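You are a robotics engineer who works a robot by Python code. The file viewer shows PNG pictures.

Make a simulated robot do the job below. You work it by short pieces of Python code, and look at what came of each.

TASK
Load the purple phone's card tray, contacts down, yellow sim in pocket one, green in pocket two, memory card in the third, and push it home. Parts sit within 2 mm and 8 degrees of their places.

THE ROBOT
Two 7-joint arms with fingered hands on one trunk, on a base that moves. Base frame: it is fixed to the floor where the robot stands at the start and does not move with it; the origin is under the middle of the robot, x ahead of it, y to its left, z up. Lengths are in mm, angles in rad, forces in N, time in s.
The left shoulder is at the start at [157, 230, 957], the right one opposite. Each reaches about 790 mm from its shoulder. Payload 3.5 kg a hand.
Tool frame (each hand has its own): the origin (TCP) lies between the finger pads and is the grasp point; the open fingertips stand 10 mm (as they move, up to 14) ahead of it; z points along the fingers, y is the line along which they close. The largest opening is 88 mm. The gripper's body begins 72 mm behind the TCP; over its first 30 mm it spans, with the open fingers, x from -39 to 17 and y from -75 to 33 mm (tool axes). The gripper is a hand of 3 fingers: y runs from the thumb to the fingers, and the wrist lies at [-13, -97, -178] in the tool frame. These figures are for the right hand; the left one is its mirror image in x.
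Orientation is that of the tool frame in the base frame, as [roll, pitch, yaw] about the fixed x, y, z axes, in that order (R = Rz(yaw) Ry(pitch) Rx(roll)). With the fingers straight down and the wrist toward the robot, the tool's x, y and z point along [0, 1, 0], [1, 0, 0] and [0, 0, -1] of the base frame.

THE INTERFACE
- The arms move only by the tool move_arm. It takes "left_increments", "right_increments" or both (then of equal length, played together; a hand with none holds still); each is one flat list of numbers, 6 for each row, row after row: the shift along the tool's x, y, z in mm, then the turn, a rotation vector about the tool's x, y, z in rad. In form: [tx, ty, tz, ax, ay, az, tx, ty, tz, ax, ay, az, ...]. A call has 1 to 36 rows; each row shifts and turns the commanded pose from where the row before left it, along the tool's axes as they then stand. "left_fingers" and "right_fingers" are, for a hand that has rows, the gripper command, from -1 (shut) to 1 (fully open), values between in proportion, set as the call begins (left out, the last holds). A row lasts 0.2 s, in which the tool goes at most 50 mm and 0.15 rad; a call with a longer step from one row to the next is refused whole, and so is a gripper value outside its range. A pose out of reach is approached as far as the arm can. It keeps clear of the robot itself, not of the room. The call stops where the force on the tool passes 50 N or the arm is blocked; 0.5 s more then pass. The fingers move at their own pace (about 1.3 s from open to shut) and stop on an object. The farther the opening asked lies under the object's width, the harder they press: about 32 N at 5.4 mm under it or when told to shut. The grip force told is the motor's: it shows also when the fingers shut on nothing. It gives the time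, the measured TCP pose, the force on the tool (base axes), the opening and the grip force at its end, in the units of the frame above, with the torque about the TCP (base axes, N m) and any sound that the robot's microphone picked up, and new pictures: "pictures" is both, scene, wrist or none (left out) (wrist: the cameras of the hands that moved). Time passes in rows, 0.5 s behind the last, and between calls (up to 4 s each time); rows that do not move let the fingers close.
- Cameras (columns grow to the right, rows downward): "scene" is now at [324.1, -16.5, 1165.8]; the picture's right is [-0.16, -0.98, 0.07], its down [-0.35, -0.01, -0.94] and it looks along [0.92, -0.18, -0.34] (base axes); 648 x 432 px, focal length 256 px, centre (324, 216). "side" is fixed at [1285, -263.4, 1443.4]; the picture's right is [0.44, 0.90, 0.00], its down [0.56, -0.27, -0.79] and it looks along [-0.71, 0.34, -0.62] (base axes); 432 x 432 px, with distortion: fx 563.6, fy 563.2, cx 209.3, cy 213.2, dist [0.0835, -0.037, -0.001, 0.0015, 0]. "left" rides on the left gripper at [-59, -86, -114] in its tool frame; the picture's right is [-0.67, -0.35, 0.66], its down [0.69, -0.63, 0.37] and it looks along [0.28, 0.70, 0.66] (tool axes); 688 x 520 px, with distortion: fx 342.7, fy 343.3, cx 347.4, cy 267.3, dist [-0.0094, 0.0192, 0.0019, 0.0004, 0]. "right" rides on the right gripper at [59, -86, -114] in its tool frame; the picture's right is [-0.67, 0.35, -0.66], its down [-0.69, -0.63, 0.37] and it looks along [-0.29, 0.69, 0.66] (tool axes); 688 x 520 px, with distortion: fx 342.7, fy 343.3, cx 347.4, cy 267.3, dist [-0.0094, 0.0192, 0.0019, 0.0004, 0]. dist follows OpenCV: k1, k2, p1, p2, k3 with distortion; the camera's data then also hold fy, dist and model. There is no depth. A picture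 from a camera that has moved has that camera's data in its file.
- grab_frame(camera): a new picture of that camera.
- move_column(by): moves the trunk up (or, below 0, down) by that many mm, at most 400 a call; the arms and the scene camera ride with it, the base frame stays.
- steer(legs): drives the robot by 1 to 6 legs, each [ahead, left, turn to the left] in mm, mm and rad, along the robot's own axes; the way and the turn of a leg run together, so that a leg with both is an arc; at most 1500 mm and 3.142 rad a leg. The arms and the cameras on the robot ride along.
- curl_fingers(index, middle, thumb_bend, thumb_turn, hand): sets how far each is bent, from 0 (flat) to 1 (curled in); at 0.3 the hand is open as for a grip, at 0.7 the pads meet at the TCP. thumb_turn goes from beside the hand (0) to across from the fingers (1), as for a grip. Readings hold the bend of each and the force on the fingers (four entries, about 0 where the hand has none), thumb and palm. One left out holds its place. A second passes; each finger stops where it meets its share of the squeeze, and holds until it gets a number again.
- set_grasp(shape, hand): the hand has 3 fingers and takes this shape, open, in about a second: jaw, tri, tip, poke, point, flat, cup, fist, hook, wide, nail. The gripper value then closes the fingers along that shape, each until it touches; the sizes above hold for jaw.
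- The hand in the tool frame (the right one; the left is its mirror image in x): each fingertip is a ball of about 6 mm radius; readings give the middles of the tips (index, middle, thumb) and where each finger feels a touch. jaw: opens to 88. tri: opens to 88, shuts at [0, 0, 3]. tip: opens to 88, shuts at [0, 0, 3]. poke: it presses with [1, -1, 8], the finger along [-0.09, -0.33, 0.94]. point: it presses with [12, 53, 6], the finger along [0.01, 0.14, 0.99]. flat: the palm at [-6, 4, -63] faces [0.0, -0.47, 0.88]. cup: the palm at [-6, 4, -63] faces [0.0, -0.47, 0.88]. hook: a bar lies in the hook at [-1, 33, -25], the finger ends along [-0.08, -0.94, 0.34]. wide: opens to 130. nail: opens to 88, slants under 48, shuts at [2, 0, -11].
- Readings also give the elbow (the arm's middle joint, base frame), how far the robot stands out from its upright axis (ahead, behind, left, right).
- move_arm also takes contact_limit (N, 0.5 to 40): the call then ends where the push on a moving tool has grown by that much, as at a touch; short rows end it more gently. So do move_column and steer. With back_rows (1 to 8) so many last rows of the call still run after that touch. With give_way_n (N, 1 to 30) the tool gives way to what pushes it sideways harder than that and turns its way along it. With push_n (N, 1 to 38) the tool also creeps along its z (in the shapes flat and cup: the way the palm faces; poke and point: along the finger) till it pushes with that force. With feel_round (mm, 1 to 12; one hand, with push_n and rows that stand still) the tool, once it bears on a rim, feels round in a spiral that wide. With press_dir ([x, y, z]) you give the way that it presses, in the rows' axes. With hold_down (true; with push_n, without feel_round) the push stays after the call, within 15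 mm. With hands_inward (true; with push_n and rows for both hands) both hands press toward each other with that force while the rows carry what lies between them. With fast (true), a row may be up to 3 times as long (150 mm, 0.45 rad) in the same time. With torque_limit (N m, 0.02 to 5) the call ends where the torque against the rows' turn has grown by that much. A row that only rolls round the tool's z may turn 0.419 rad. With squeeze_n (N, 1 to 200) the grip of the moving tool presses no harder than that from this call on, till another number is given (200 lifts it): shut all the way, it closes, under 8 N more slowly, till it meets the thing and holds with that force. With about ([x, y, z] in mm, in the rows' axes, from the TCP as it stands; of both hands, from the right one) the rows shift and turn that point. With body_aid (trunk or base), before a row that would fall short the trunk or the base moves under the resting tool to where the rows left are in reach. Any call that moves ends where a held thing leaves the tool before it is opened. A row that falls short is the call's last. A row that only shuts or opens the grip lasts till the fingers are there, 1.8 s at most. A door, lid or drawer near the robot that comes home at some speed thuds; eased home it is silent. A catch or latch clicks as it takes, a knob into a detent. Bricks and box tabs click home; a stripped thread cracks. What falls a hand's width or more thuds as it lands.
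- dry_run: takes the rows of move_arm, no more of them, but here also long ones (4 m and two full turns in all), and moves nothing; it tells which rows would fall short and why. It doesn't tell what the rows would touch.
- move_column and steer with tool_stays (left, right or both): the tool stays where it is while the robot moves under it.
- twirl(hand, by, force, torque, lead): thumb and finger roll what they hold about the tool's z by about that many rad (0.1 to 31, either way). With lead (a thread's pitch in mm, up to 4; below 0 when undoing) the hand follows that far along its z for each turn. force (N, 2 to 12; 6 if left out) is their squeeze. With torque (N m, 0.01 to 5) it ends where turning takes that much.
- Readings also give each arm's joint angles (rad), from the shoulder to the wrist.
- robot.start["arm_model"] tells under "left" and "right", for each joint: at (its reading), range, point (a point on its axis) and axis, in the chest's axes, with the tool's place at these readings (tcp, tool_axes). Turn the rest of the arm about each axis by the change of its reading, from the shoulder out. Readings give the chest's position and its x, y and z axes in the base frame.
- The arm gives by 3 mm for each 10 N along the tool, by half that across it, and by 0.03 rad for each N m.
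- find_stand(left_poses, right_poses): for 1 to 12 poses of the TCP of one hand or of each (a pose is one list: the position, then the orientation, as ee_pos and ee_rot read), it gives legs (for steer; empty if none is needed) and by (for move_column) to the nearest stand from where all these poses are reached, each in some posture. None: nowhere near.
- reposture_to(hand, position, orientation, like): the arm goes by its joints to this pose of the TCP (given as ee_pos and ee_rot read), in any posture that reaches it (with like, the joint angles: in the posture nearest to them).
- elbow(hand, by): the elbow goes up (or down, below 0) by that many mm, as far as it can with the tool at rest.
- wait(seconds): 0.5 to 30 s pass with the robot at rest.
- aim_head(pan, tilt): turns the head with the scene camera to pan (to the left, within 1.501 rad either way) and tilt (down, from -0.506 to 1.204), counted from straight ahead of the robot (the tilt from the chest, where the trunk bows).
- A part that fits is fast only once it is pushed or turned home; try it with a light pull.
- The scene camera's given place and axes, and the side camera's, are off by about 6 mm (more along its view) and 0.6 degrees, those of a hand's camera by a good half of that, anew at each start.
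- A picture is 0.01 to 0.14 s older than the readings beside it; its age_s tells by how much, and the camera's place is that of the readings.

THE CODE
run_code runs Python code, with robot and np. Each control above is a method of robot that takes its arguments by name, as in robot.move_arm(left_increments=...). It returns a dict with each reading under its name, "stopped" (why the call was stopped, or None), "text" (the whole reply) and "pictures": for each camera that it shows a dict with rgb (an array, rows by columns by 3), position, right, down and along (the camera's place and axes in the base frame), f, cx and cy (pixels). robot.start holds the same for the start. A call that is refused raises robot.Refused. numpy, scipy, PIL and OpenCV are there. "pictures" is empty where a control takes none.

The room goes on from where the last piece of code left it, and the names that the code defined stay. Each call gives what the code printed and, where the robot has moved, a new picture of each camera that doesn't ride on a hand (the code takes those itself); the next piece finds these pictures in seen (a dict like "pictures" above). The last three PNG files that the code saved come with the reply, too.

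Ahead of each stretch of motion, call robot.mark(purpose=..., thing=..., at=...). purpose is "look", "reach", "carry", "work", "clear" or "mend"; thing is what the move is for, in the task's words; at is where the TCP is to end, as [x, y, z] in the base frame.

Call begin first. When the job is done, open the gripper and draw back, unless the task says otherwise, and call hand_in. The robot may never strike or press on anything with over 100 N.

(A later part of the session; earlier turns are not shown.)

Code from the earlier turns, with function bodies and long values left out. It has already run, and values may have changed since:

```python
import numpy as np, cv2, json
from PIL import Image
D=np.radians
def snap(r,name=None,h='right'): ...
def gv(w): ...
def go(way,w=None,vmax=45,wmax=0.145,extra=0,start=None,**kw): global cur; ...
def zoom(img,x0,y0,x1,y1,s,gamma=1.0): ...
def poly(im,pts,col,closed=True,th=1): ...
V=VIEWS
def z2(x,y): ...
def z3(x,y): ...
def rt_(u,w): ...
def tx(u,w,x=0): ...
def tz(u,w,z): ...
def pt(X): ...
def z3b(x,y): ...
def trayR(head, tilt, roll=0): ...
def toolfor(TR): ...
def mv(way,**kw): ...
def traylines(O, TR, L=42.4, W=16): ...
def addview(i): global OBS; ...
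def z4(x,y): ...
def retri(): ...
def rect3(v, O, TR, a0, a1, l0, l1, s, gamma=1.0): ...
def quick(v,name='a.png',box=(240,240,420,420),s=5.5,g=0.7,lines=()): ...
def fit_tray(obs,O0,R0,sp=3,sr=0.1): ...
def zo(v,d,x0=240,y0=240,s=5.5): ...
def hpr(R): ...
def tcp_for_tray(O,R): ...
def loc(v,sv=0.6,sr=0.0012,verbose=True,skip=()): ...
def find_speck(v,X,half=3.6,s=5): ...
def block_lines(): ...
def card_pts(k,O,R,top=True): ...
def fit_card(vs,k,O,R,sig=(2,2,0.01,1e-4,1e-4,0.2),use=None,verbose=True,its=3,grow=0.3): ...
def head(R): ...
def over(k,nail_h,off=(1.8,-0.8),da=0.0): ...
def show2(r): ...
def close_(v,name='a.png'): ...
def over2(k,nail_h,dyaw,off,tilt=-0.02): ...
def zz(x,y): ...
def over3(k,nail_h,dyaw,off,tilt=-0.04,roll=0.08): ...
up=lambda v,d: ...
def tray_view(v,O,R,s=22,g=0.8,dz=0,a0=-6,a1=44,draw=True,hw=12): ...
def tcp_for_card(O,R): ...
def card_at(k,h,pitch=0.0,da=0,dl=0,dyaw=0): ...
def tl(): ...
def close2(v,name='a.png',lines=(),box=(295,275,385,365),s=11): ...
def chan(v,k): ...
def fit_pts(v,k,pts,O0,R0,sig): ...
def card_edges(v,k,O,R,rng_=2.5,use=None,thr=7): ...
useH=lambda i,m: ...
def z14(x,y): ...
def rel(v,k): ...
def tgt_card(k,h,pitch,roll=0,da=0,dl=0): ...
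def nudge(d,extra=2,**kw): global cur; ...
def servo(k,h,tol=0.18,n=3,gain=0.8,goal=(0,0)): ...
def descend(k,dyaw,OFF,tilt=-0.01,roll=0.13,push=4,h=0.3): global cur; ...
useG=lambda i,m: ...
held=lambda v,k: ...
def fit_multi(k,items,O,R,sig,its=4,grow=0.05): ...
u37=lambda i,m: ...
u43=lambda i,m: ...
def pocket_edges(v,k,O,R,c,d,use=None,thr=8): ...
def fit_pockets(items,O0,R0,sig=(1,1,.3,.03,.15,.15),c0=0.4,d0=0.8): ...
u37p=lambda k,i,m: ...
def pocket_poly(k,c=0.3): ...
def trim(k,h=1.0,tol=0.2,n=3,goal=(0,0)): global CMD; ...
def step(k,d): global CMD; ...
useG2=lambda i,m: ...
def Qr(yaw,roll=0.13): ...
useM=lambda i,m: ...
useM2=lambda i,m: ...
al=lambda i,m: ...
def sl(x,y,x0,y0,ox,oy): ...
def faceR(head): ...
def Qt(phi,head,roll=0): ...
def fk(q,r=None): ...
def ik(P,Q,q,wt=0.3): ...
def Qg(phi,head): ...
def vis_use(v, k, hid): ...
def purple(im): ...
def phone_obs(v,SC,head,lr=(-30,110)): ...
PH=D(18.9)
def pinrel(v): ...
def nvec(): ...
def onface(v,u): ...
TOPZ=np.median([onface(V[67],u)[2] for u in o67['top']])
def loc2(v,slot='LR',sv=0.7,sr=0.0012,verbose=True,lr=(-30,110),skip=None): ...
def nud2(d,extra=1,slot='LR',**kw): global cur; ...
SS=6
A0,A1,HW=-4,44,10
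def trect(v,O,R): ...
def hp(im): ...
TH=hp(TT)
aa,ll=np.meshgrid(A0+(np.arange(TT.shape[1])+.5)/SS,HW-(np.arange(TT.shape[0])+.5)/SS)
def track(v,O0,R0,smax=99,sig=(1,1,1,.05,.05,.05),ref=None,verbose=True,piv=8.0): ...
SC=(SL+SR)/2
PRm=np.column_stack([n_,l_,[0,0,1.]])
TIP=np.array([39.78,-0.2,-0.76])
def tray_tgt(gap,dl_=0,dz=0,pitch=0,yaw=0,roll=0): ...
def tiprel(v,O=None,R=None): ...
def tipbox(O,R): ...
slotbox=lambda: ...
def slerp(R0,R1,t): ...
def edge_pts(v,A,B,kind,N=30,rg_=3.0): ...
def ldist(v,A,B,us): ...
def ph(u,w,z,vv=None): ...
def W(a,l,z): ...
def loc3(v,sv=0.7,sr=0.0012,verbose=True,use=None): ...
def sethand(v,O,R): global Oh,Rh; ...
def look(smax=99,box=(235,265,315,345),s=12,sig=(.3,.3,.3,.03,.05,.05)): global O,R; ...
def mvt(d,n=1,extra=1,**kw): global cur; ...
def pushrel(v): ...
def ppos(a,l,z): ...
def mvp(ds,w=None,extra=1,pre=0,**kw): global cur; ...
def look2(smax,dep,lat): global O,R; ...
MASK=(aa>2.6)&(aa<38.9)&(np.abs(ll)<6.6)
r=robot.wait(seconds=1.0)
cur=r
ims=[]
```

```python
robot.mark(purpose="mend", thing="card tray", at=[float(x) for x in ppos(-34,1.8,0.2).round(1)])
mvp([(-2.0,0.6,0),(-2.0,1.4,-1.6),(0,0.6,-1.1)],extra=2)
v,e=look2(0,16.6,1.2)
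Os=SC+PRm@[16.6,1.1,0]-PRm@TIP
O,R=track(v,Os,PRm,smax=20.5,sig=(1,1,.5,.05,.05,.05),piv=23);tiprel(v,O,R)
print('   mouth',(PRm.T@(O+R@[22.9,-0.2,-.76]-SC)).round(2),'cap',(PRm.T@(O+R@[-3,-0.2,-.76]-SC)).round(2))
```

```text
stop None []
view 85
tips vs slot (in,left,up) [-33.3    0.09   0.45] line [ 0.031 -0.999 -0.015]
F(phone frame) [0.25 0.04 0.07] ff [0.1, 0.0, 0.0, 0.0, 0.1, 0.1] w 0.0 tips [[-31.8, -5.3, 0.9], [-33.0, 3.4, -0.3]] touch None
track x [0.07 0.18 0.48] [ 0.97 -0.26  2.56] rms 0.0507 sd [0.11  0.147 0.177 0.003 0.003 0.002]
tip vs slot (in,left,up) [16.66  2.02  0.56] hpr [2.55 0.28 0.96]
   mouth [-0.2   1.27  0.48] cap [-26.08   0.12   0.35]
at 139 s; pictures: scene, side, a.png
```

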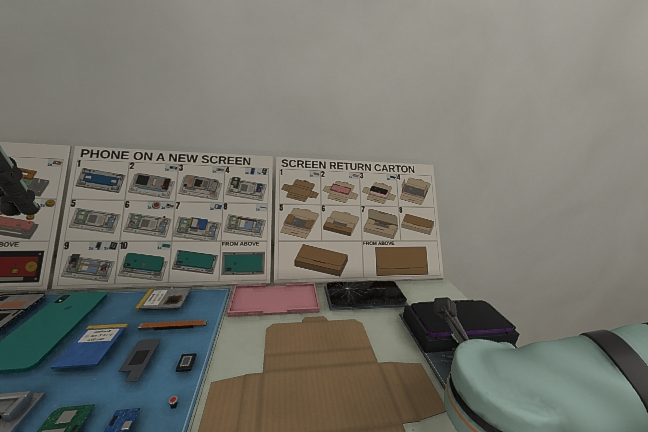

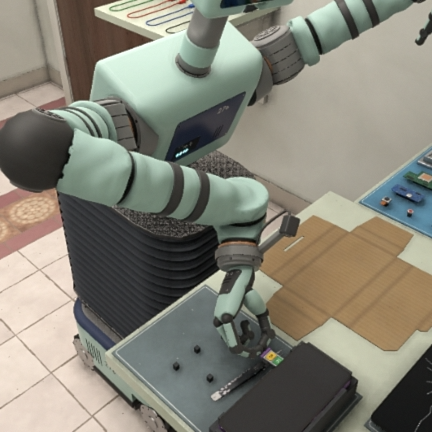

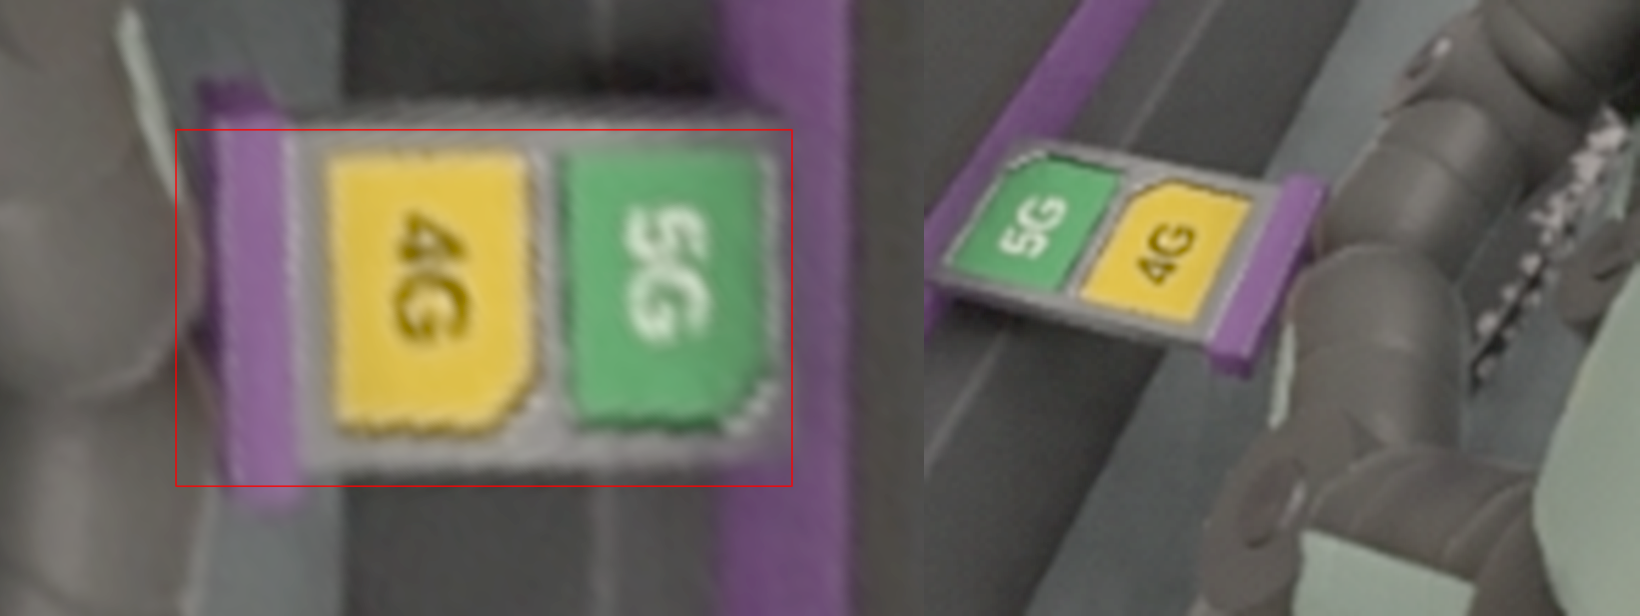

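```python
PIN2=np.array([2.3,-0.7,-11.4])
def caprel(v):
    e=PRm.T@(v['P']+v['Q']@PIN2-SC);print('pinch vs slot (in,left,up)',e.round(2));return e
e=caprel(v);tg=np.array([-24.7,0.1,0.1]);d=tg-e
robot.mark(purpose="mend", thing="card tray", at=[float(x) for x in (v['P']+PRm@d).round(1)])
mvp([d*[0.35,0.6,0.6],d*[0.4,0.4,0.4],d*[0.25,0,0]],w=26,pre=3,extra=1)
v,e=look2(0,16.6,1.2);e=caprel(v)
```

```text
pinch vs slot (in,left,up) [-33.51  -0.51   0.1 ]
stop None []
view 86
tips vs slot (in,left,up) [-25.36   0.9    0.35] line [ 0.032 -0.999 -0.015]
F(phone frame) [-0.02  0.85  0.6 ] ff [0.0, 0.1, 0.0, 0.1, 0.0, 0.0] w 25.4 tips [[-26.6, -19.9, -1.8], [-26.1, 20.0, -1.7]] touch None
pinch vs slot (in,left,up) [-25.57   0.3   -0.01]
at 141 s; pictures: scene, side, a.png
```

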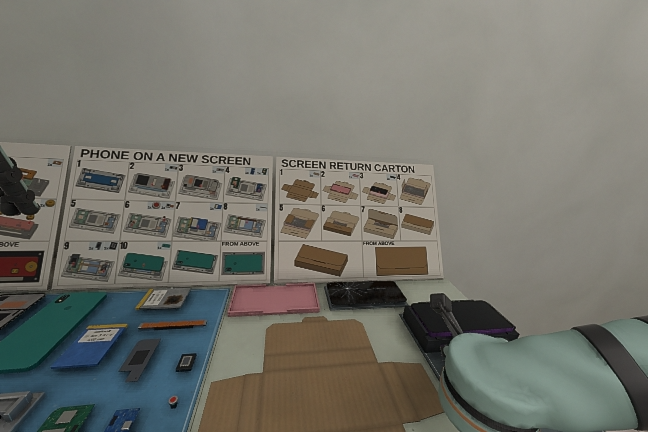

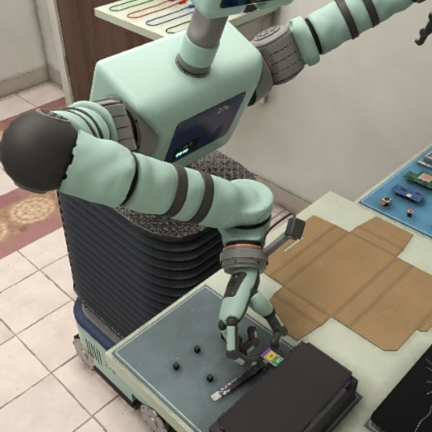

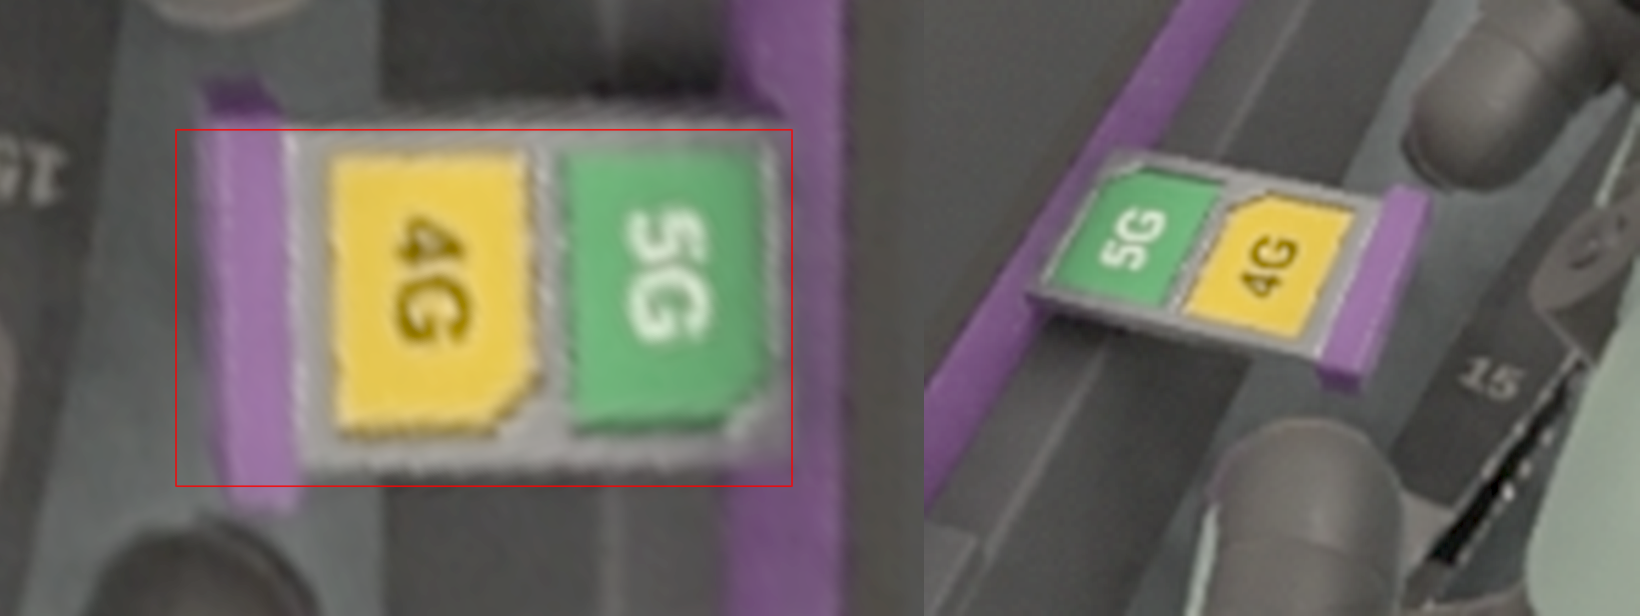

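```python
mvp([(1.1,-0.1,0.3)],extra=1)
v=snap(cur);loc3(v,verbose=False);e=caprel(v)
def tr3(v,dep=16.6,lat=1.1,smax=20.5,yaw=2):
    global O,R
    R0=trayR(PH+D(yaw),0,0);Os=SC+PRm@[dep-16.88,lat,0]-R0@[22.9,-0.2,-.76]
    O,R=track(v,Os,R0,smax=smax,sig=(1,1,.5,.05,.05,.05),piv=23);tiprel(v,O,R)
    print('   s22.9',(PRm.T@(O+R@[22.9,-0.2,-.76]-SC)).round(2),'cap',(PRm.T@(O+R@[-1.6,-0.2,-.76]-SC)).round(2))
if abs(e[0]+24.5)<0.9 and abs(e[2]-0.3)<0.8:
    cur=robot.move_arm(right_increments=[0]*6*6,right_fingers=gv(10),squeeze_n=5);show2(cur)
    v,e=look2(0,16.6,1.2);caprel(v);tr3(v)
```

```text
stop None []
view 87
pinch vs slot (in,left,up) [-23.28   0.49   0.74]
at 142 s; pictures: scene, side
```

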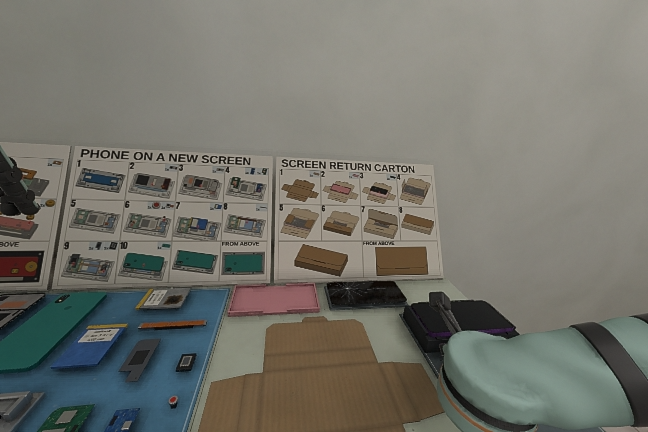

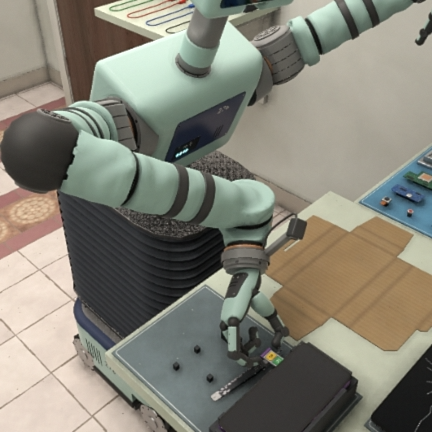

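```python
cur=robot.move_arm(right_increments=[0]*6*6,right_fingers=gv(10),squeeze_n=5);show2(cur)
v,e=look2(0,16.6,1.2);caprel(v);tr3(v)
```

```text
t 143.9 stop None | pos [908.9   3.4 847.6] yaw -72.6 z [ 0.711  0.212 -0.67 ] | F [0.2, -0.9, 0.1] w 14.0 g 2.5
   tips [[3.2, 12.2, -10.0], [-7.7, -2.7, -44.9], [2.0, -15.1, -12.4]] ff [2.9, 0.0, 0.0, 0.0, 2.3, 0.0] q [2.538, 1.339, -2.211, 2.243, -2.859, 1.962, -0.478]
    ["right joints allow a turn about the tool's z of: [3.491, -0.175]"]
   touch [[2.5, 7.9, -8.1], None, [1.7, -9.7, -11.0]] meanF [0.08, -0.38, 0.85] bend [0.73, 0.97, 0.5, 1.0]
view 88
tips vs slot (in,left,up) [-23.57   1.15   1.49] line [ 0.032 -0.999 -0.015]
F(phone frame) [-0.05 -0.39  0.85] ff [2.9, 0.0, 0.0, 0.0, 2.3, 0.0] w 14.0 tips [[-22.4, -12.4, 1.1], [-24.4, 15.0, 1.4]] touch [[2.5, 7.9, -8.1], None, [1.7, -9.7, -11.0]]
pinch vs slot (in,left,up) [-23.77   0.55   1.14]
track x [-4.15  7.33  7.49] [5.68 6.05 0.53] rms 0.2276 sd [0.039 0.069 0.083 0.001 0.001 0.001]
tip vs slot (in,left,up) [12.09  9.11  5.71] hpr [ 2.83 -6.02  5.69]
   s22.9 [-4.68  8.28  7.48] cap [-29.01   7.08  10.05]
at 144 s; pictures: scene, side, a.png
```

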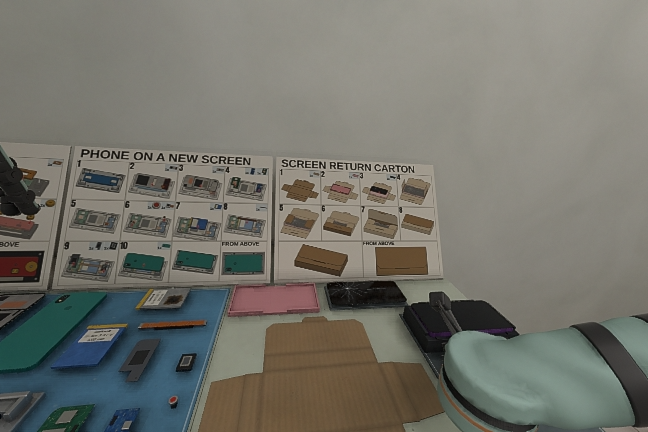

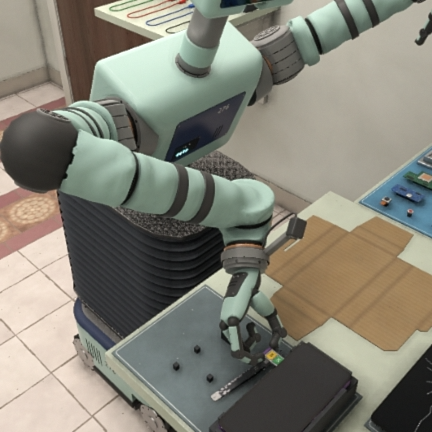

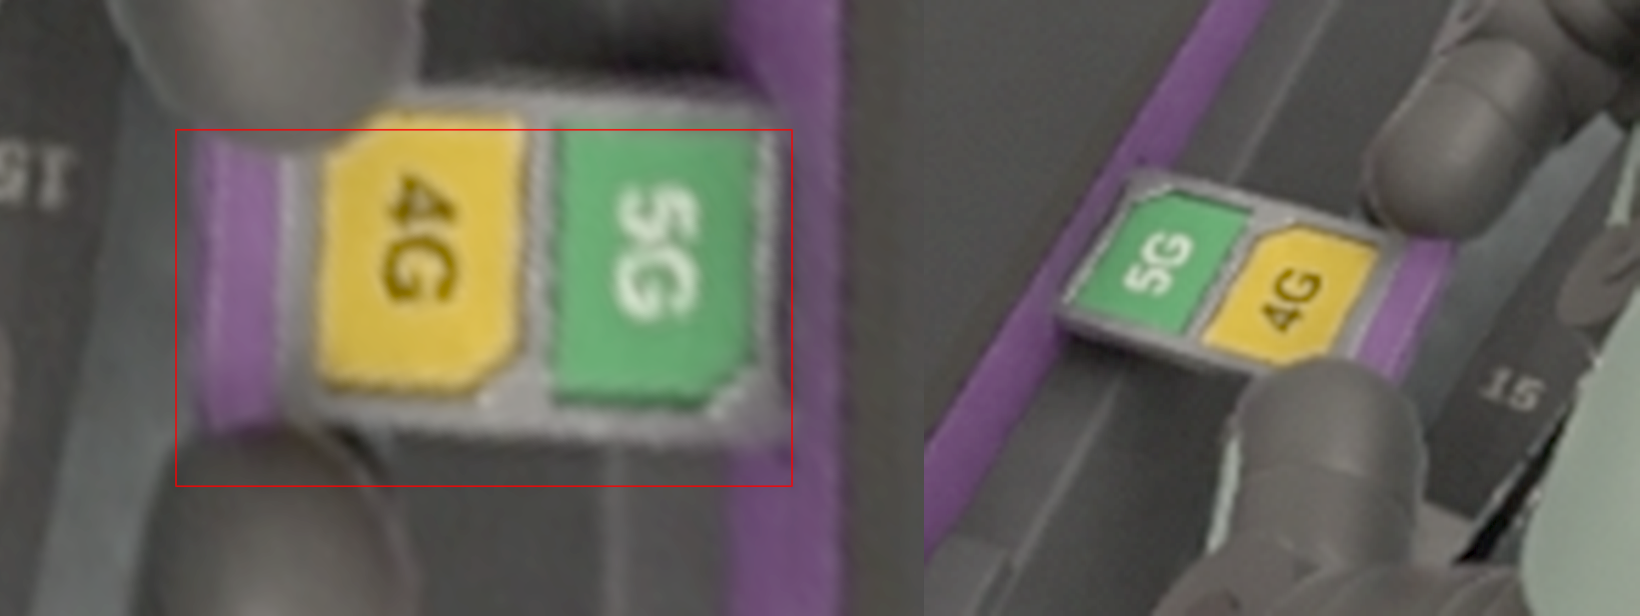

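```python
MASK=(aa>2.6)&(aa<38.9)&(np.abs(ll)<6.6)&~((aa<8)&(ll>2.5))
tr3(v,lat=2.0,yaw=0)
tr3(V[86],lat=1.2,yaw=2)
ims=[]
for i in (77,86,88):
    im,T=rect3(V[i],SC,faceR(PH),-16,16,-4.5,5.5,24,0.6)
    poly(im,T([(-8.1,-1),(8.1,-1),(8.1,1),(-8.1,1)]),(255,0,0))
    ims.append(im)
Image.fromarray(np.vstack(ims)).save('a.png')
close2(v,'b.png',(),box=(275,285,375,365),s=12)
```

```text
track x [-0.26 -0.37  0.26] [ 1.25 -0.58 -1.47] rms 0.0497 sd [0.093 0.146 0.178 0.003 0.004 0.003]
tip vs slot (in,left,up) [16.33  1.2   0.42] hpr [-1.48  0.56  1.26]
   s22.9 [-0.55  1.63  0.26] cap [-25.04   2.26   0.02]
track x [ 0.13 -0.02  0.48] [ 1.27 -0.04  0.26] rms 0.0489 sd [0.094 0.154 0.18  0.003 0.004 0.003]
tip vs slot (in,left,up) [16.72  1.85  0.49] hpr [2.26 0.04 1.27]
   s22.9 [-0.15  1.18  0.48] cap [-24.63   0.22   0.46]
at 144 s; pictures: a.png, b.png
```

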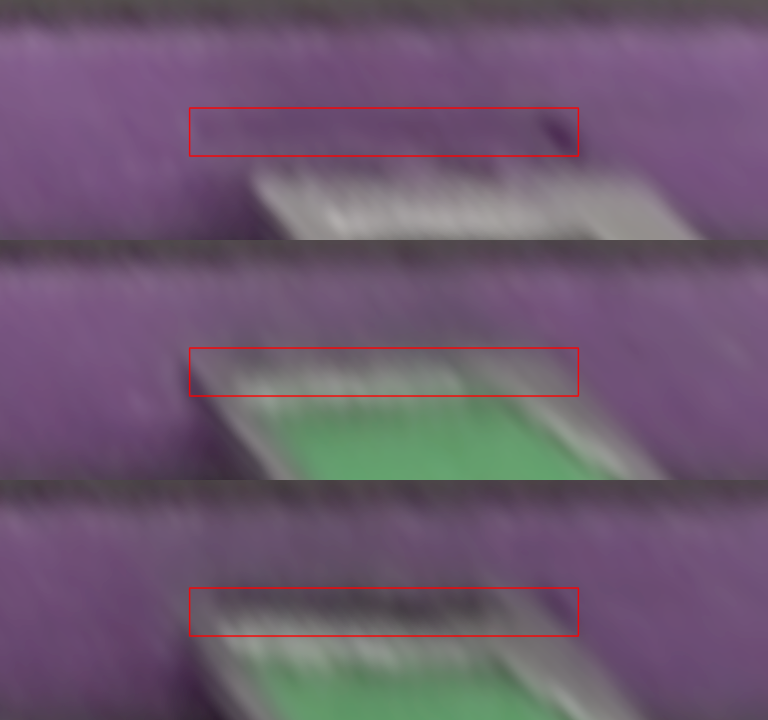

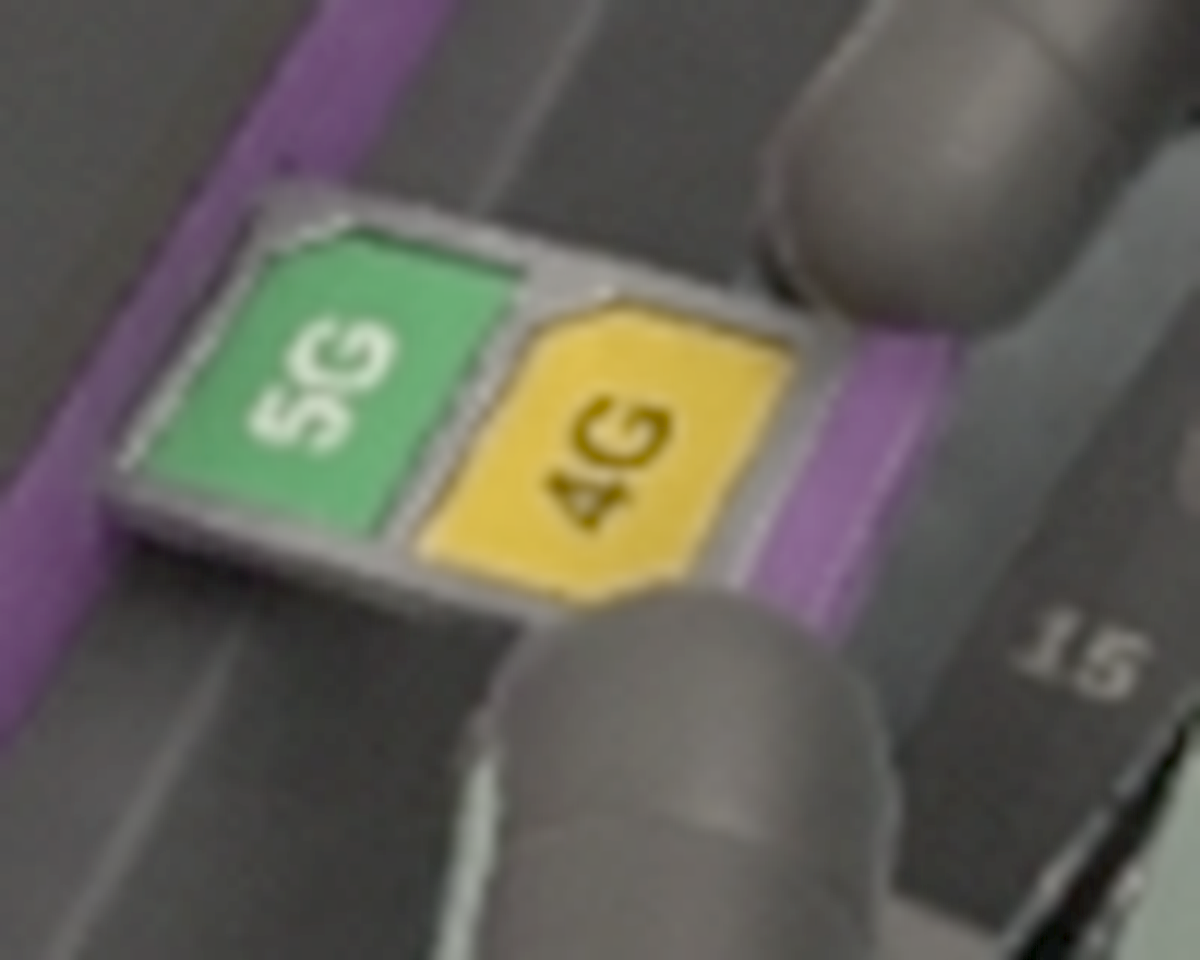

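```python
tr3(v,lat=1.7,yaw=-1.3);sethand(v,O,R)
h_=hpr(PRm.T@R)
Pt,Qt_=tray_tgt(-14.8,0.1,0.42+0.35,pitch=D(h_[1]),roll=D(h_[2]))
print((PRm.T@(Pt-v['P'])).round(2))
go([(v['P']+(Pt-v['P'])*t,slerp(v['Q'],Qt_,t)) for t in (0.33,0.66,1)],start=(v['P'],v['Q']),extra=3,contact_limit=5)
v,e=look2(0,0,0);caprel(v);tr3(v,dep=14.8,lat=0.3,yaw=0)
```

```text
track x [-0.26 -0.08  0.25] [ 1.25 -0.56 -0.17] rms 0.0497 sd [0.096 0.144 0.178 0.003 0.004 0.003]
tip vs slot (in,left,up) [16.33  1.19  0.41] hpr [-1.48  0.56  1.25]
   s22.9 [-0.54  1.62  0.25] cap [-25.03   2.26   0.01]
[-1.48 -1.94  0.36]
t 145.3 stop None | pos [909.5   2.6 847.8] yaw -71.3 z [ 0.708  0.227 -0.669] | F [0.2, 0.4, 1.7] w 13.5 g 2.5
   tips [[3.2, 12.2, -10.0], [-7.7, -2.7, -44.9], [2.0, -15.1, -12.4]] ff [2.5, 0.0, 0.1, 0.0, 3.0, 0.1] q [2.538, 1.358, -2.218, 2.257, -2.878, 1.946, -0.482]
    ["right joints allow a turn about the tool's z of: [5.411, -0.175]"]
view 89
tips vs slot (in,left,up) [-24.05   0.27   1.49] line [ 0.053 -0.999 -0.013]
F(phone frame) [0.26 0.4  1.26] ff [2.5, 0.0, 0.1, 0.0, 3.0, 0.1] w 13.5 tips [[-22.6, -13.2, 1.1], [-25.1, 14.1, 1.3]] touch [[1.9, 8.3, -9.3], None, [1.1, -10.2, -10.6]]
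pinch vs slot (in,left,up) [-24.25  -0.34   1.13]
track x [ 0.71 -0.3  -0.2 ] [-2.02 -0.06 -1.68] rms 0.3421 sd [0.04  0.059 0.072 0.001 0.002 0.001]
tip vs slot (in,left,up) [15.5  -0.49 -0.16] hpr [-1.68  0.09 -2.02]
   s22.9 [-1.38  0.   -0.19] cap [-25.87   0.72  -0.23]
at 145 s; pictures: scene, side, a.png
```

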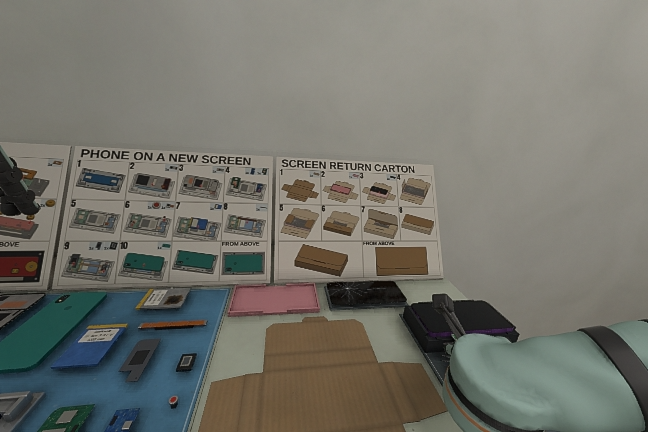

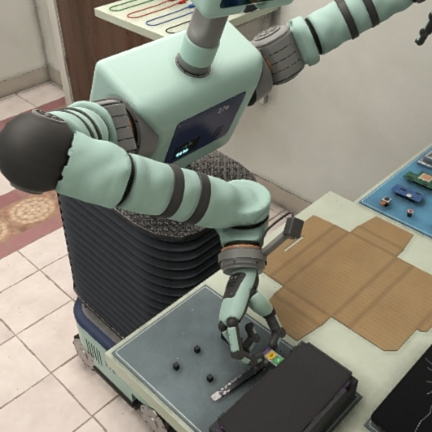

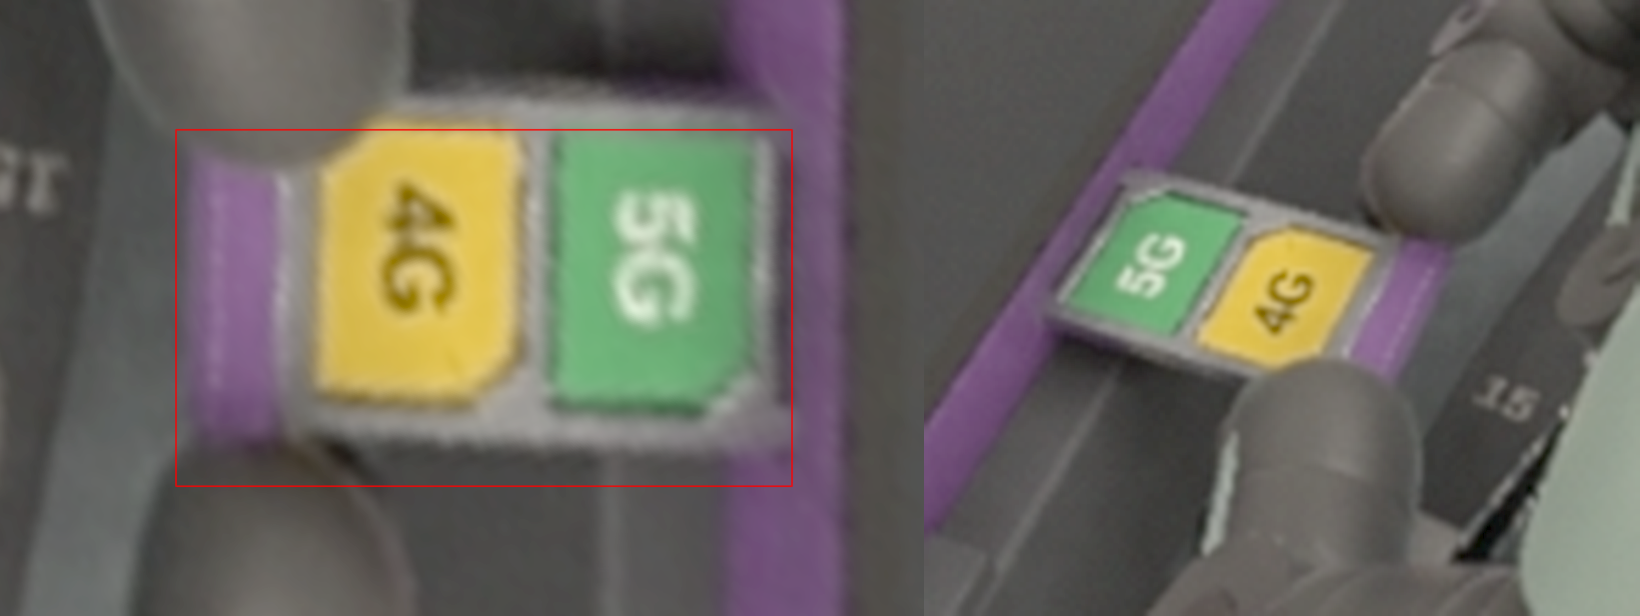

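```python
def tr4(v,smax=20.5,rng=(14,42)):
    global O,R
    s=SS;im,_=rect3(v,SC+[0,0,0.95],PRm,-34,26,-12,12,s);h=hp(im.astype(np.float32))
    mk=(MASK&(aa<smax));ys,xs=np.where(mk);y0,y1,x0,x1=ys.min(),ys.max()+1,xs.min(),xs.max()+1
    res=cv2.matchTemplate(h,(TH*mk[...,None])[y0:y1,x0:x1].astype(np.float32),cv2.TM_CCORR)
    iy,ix=np.unravel_index(np.argmax(res),res.shape)
    a0=-34+(ix-x0)/s-A0;l0=12-(iy-y0)/s-HW
    O,R=track(v,SC+PRm@[a0,l0,0.95],PRm,smax=smax,sig=(1,1,.5,.05,.05,.05),piv=12);e=tiprel(v,O,R)
    print('   mouth',(PRm.T@(O+R@[39.78-e[0],-0.2,-.76]-SC)).round(2),'cap',(PRm.T@(O+R@[-1.6,-0.2,-.76]-SC)).round(2))
    return e
tr4(V[88]);tr4(V[89])
```

```text
track x [ 0.04 -0.18  0.01] [ 1.27 -0.55 -1.49] rms 0.0497 sd [0.091 0.155 0.195 0.003 0.004 0.003]
tip vs slot (in,left,up) [16.31  1.23  0.46] hpr [-1.5   0.53  1.28]
   mouth [0.01 1.65 0.31] cap [-25.06   2.31   0.07]
track x [-0.15  0.11  0.2 ] [ 1.13 -0.34 -0.77] rms 0.0568 sd [0.096 0.154 0.196 0.003 0.004 0.003]
tip vs slot (in,left,up) [16.12  1.37  0.54] hpr [-0.77  0.33  1.13]
   mouth [0.   1.59 0.45] cap [-25.26   1.93   0.3 ]
at 145 s; pictures: none, as the robot has not moved
```

```python
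mvp([(-0.3,-0.3,0.7),(-0.5,-0.7,0.3),(-0.4,-0.7,0)],extra=3,contact_limit=5)
v,e=look2(0,0,0);caprel(v);tr4(v)
```

```text
stop None []
view 90
tips vs slot (in,left,up) [-26.17  -2.03   2.38] line [ 0.053 -0.999 -0.014]
F(phone frame) [0.68 0.07 1.92] ff [4.4, 0.0, 0.0, 0.1, 4.6, 0.0] w 11.9 tips [[-25.2, -14.4, 1.9], [-27.3, 11.8, 2.2]] touch [[0.0, 6.8, -7.4], None, [-0.3, -11.4, -8.2]]
pinch vs slot (in,left,up) [-26.36  -2.64   2.03]
track x [-0.07  0.1   0.03] [ 1.3  -0.5   2.55] rms 0.0501 sd [0.097 0.149 0.194 0.003 0.004 0.003]
tip vs slot (in,left,up) [15.19  1.8   0.48] hpr [2.54 0.53 1.29]
   mouth [0.02 1.12 0.34] cap [-26.14  -0.04   0.09]
at 147 s; pictures: scene, side, a.png
```

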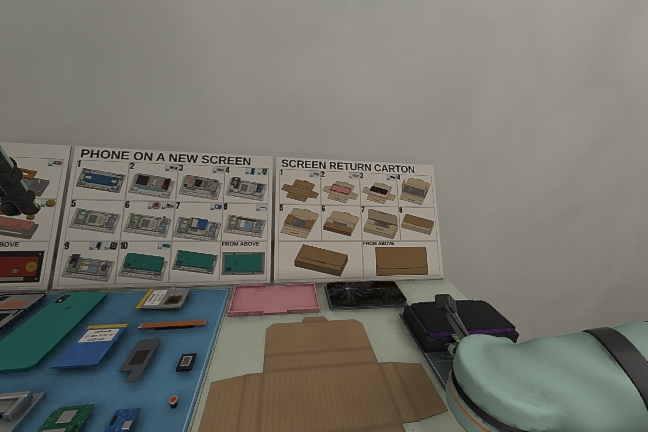

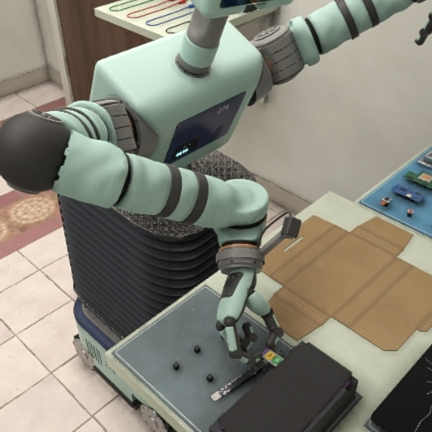

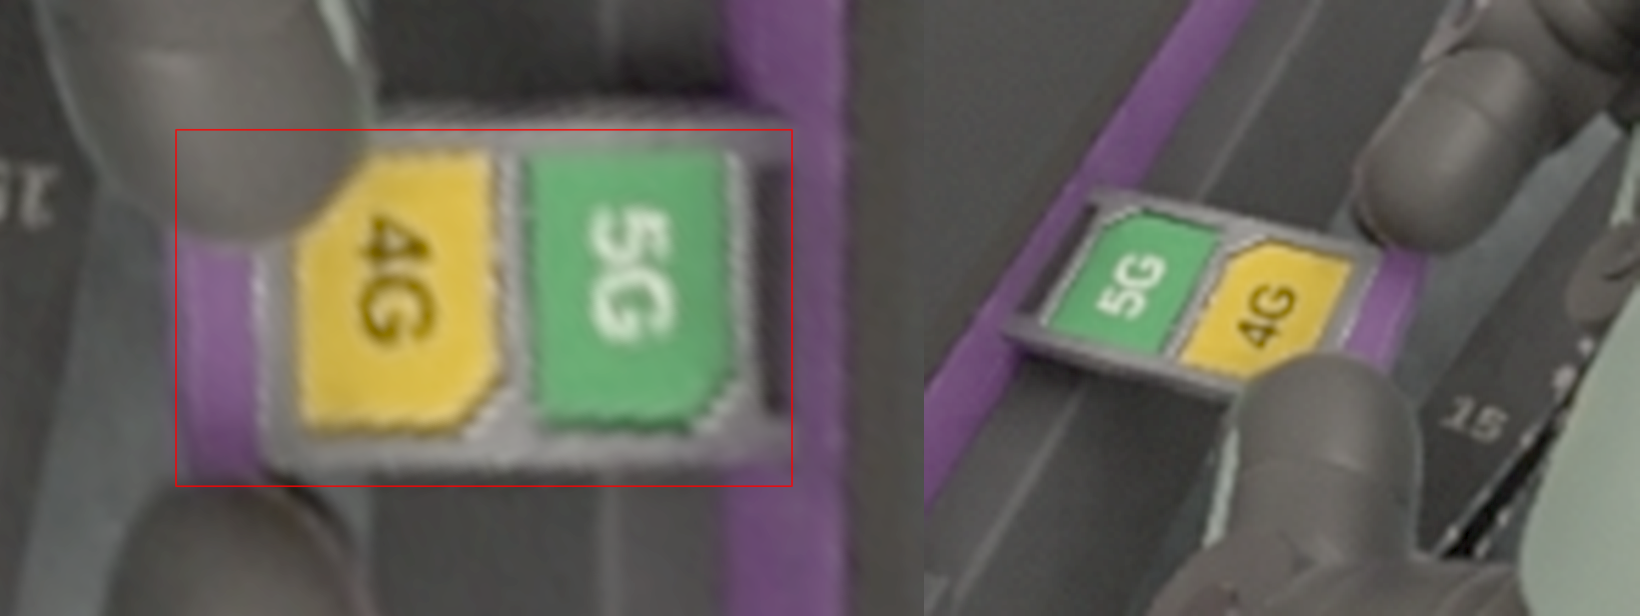

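```python
ims=[]
for i in (73,77,79,80,81,90):
    im,T=rect3(V[i],np.array([*SC[:2],TOPZ]),PRm,-8,52,20,56,8,0.55)
    for l in (30,40,45): poly(im,T([(-8,l),(52,l)]),(255,0,0))
    for a in (0,20,40): poly(im,T([(a,20),(a,56)]),(255,0,0))
    cv2.putText(im,f'{i}',(5,20),cv2.FONT_HERSHEY_SIMPLEX,0.6,(255,255,0),1)
    ims.append(im)
Image.fromarray(np.vstack([np.hstack(ims[:3]),np.hstack(ims[3:])])).save('a.png')
# left end of the phone: purple band's upper edge along l
for i in range(72,91):
    v_=V[i];im,_=rect3(v_,np.array([*SC[:2],TOPZ]),PRm,16,56,36,50,8);pu=purple(im);ls=50-(np.arange(im.shape[0])+.5)/8
    out=[]
    for x0 in (0,160):
        c=pu[:,x0:x0+160].mean(1);w=np.clip(c-0.4*c.max(),0,None);out.append((w*ls).sum()/w.sum())
    print(i,np.round(out,2))
```

```text
72 [46.27 46.25]
73 [46.29 46.3 ]
74 [46.27 46.23]
75 [46.34 46.3 ]
76 [46.33 46.31]
77 [46.38 46.36]
78 [46.35 46.33]
79 [46.23 46.19]
80 [46.53 46.47]
81 [46.6  46.54]
82 [46.55 46.46]
83 [46.5  46.45]
84 [46.49 46.43]
85 [46.54 46.48]
86 [46.51 46.45]
87 [46.48 46.4 ]
88 [46.5  46.45]
89 [46.53 46.48]
90 [46.46 46.39]
at 147 s; pictures: a.png
```

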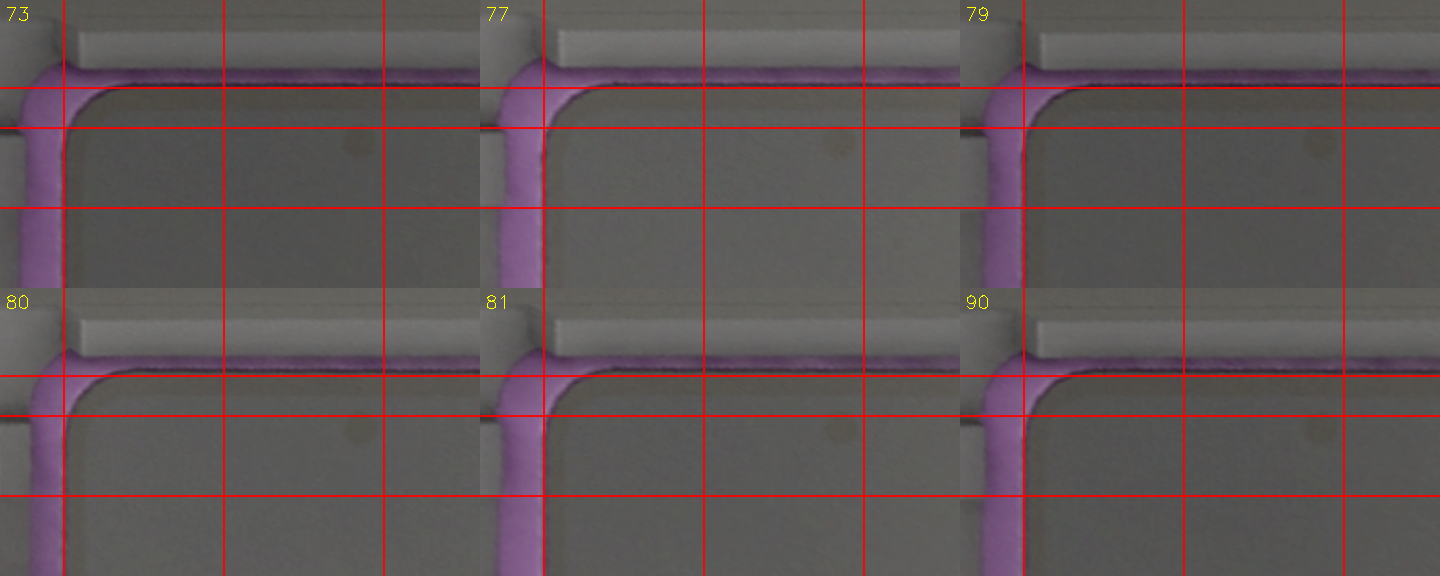

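```python
robot.mark(purpose="work", thing="card tray", at=[float(x) for x in (v['P']+PRm@[5,1.3,-1.5]).round(1)])
mvp([(0,0.6,-0.8),(0.2,0.7,-0.7),(0.9,0,0),(1.0,0,0),(1.0,0,0),(1.0,0,0)],extra=3,contact_limit=5,squeeze_n=4.5)
v,e=look2(0,0,0);caprel(v);tr4(v,smax=18)
```

```text
stop None []
view 91
tips vs slot (in,left,up) [-23.16  -0.62   0.38] line [ 0.053 -0.999 -0.012]
F(phone frame) [-2.26 -0.16  3.02] ff [4.7, 0.0, 0.0, 0.1, 4.1, 0.1] w 12.0 tips [[-21.8, -11.8, 0.4], [-24.3, 12.1, -1.0]] touch [[-0.7, 7.3, -7.3], None, [-0.9, -10.2, -9.2]]
pinch vs slot (in,left,up) [-23.35  -1.23   0.03]
track x [ 1.83 -3.16 -3.72] [-0.13 -7.28  0.93] rms 0.0521 sd [0.1   0.168 0.216 0.004 0.005 0.004]
tip vs slot (in,left,up) [16.54 -0.07 -0.01] hpr [ 0.94  7.28 -0.19]
   mouth [ 0.14 -0.34 -2.11] cap [-24.5   -0.75  -5.26]
at 149 s; pictures: scene, side, a.png
```

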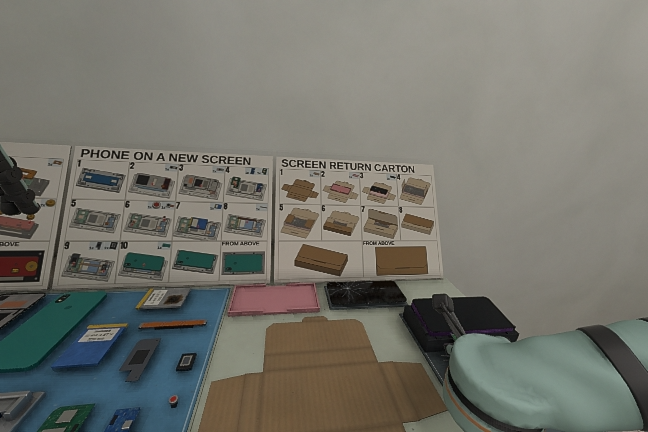

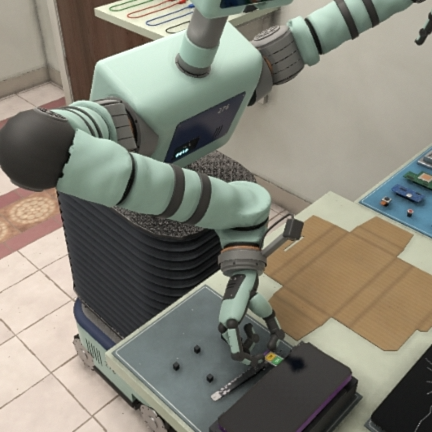

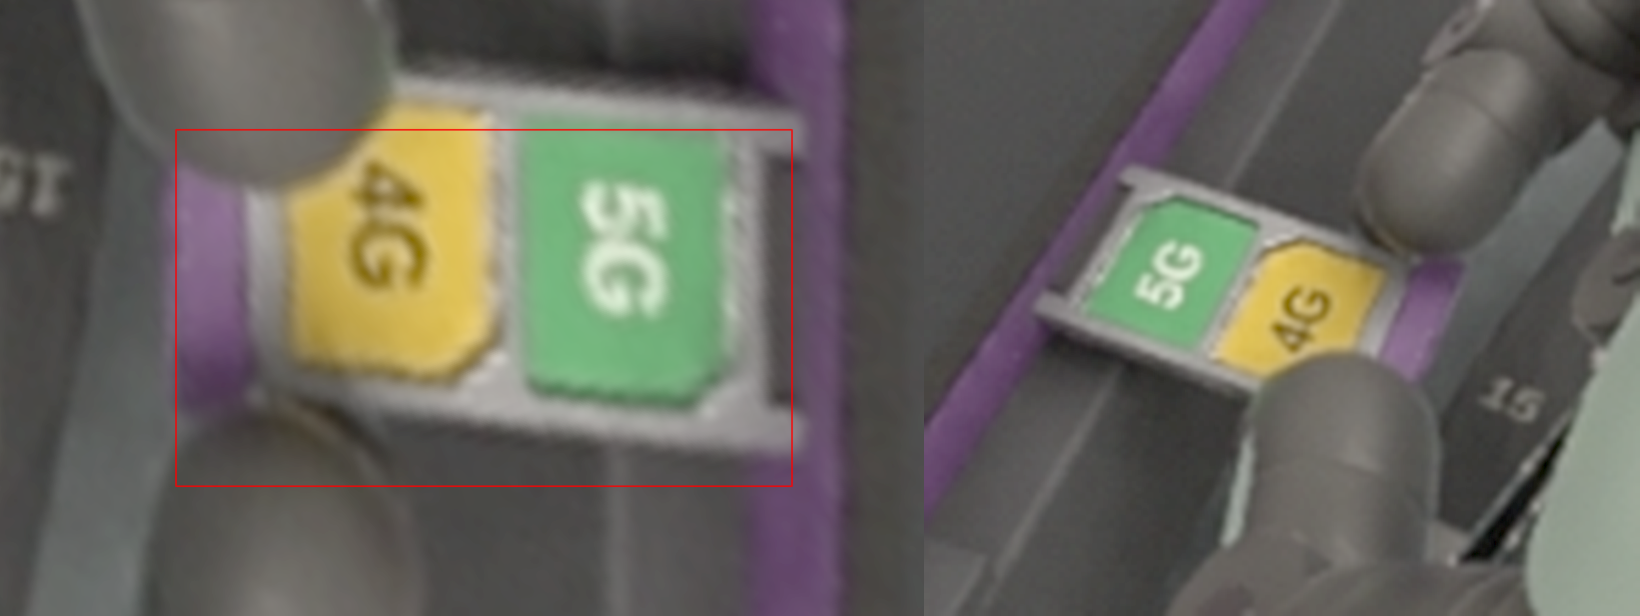

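```python
USE=['white','foot','foot2','footL','ledge2','farwhite']
loc3(V[90],use=USE);caprel(V[90]);tr4(V[90]);loc3(V[90])
v=loc3(V[91],use=USE);caprel(v);tr4(v,smax=18)
im,T=zoom(v['rgb'],0,0,688,520,2,0.7);Image.fromarray(im).save('a.png')
im,T=zoom(V[90]['rgb'],0,0,688,520,2,0.7);Image.fromarray(im).save('b.png')
```

```text
loc3 ['s2'] [ 0.04 -0.05] {'white': (17, -0.03), 'foot': (30, 0.35), 'foot2': (30, 0.48), 'footL': (30, -0.01), 'ledge2': (30, -0.7), 'farwhite': (10, 0.16)} d [ 0.7779 -0.9664 -0.7124  0.0029 -0.0011 -0.0005] P [908.03  -1.01 848.28]
pinch vs slot (in,left,up) [-26.25  -2.58   2.36]
track x [-0.1   0.27  0.29] [ 1.36 -0.41  2.49] rms 0.0501 sd [0.097 0.149 0.195 0.003 0.004 0.003]
tip vs slot (in,left,up) [15.33  1.78  0.69] hpr [2.49 0.44 1.36]
   mouth [0.01 1.11 0.57] cap [-26.01  -0.02   0.37]
loc3 ['s2'] [ 0.11 -0.1 ] {'white': (17, -0.08), 'foot': (30, 0.82), 'foot2': (30, 0.47), 'footL': (30, -0.07), 'ledge2': (30, -0.47), 'top': (30, -0.11), 'farwhite': (11, 0.22)} d [ 0.7196 -1.0568 -1.0316  0.0022 -0.0037  0.0008] P [907.97  -1.1  847.96]
loc3 ['s2'] [ 0.02 -0.11] {'white': (18, -0.05), 'foot': (29, 0.45), 'foot2': (30, 0.58), 'footL': (30, 0.04), 'ledge2': (30, -0.61), 'farwhite': (16, 0.59)} d [ 1.0534 -0.976  -0.5342  0.0026 -0.0006 -0.0009] P [910.41   1.09 845.85]
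pinch vs slot (in,left,up) [-23.32  -1.37  -0.07]
track x [ 1.85 -3.12 -3.81] [ 0.14 -7.18  0.81] rms 0.0522 sd [0.099 0.167 0.216 0.004 0.005 0.004]
tip vs slot (in,left,up) [16.57 -0.27 -0.15] hpr [0.81 7.18 0.08]
   mouth [ 0.13 -0.5  -2.22] cap [-24.48  -0.85  -5.32]
at 149 s; pictures: a.png, b.png
```

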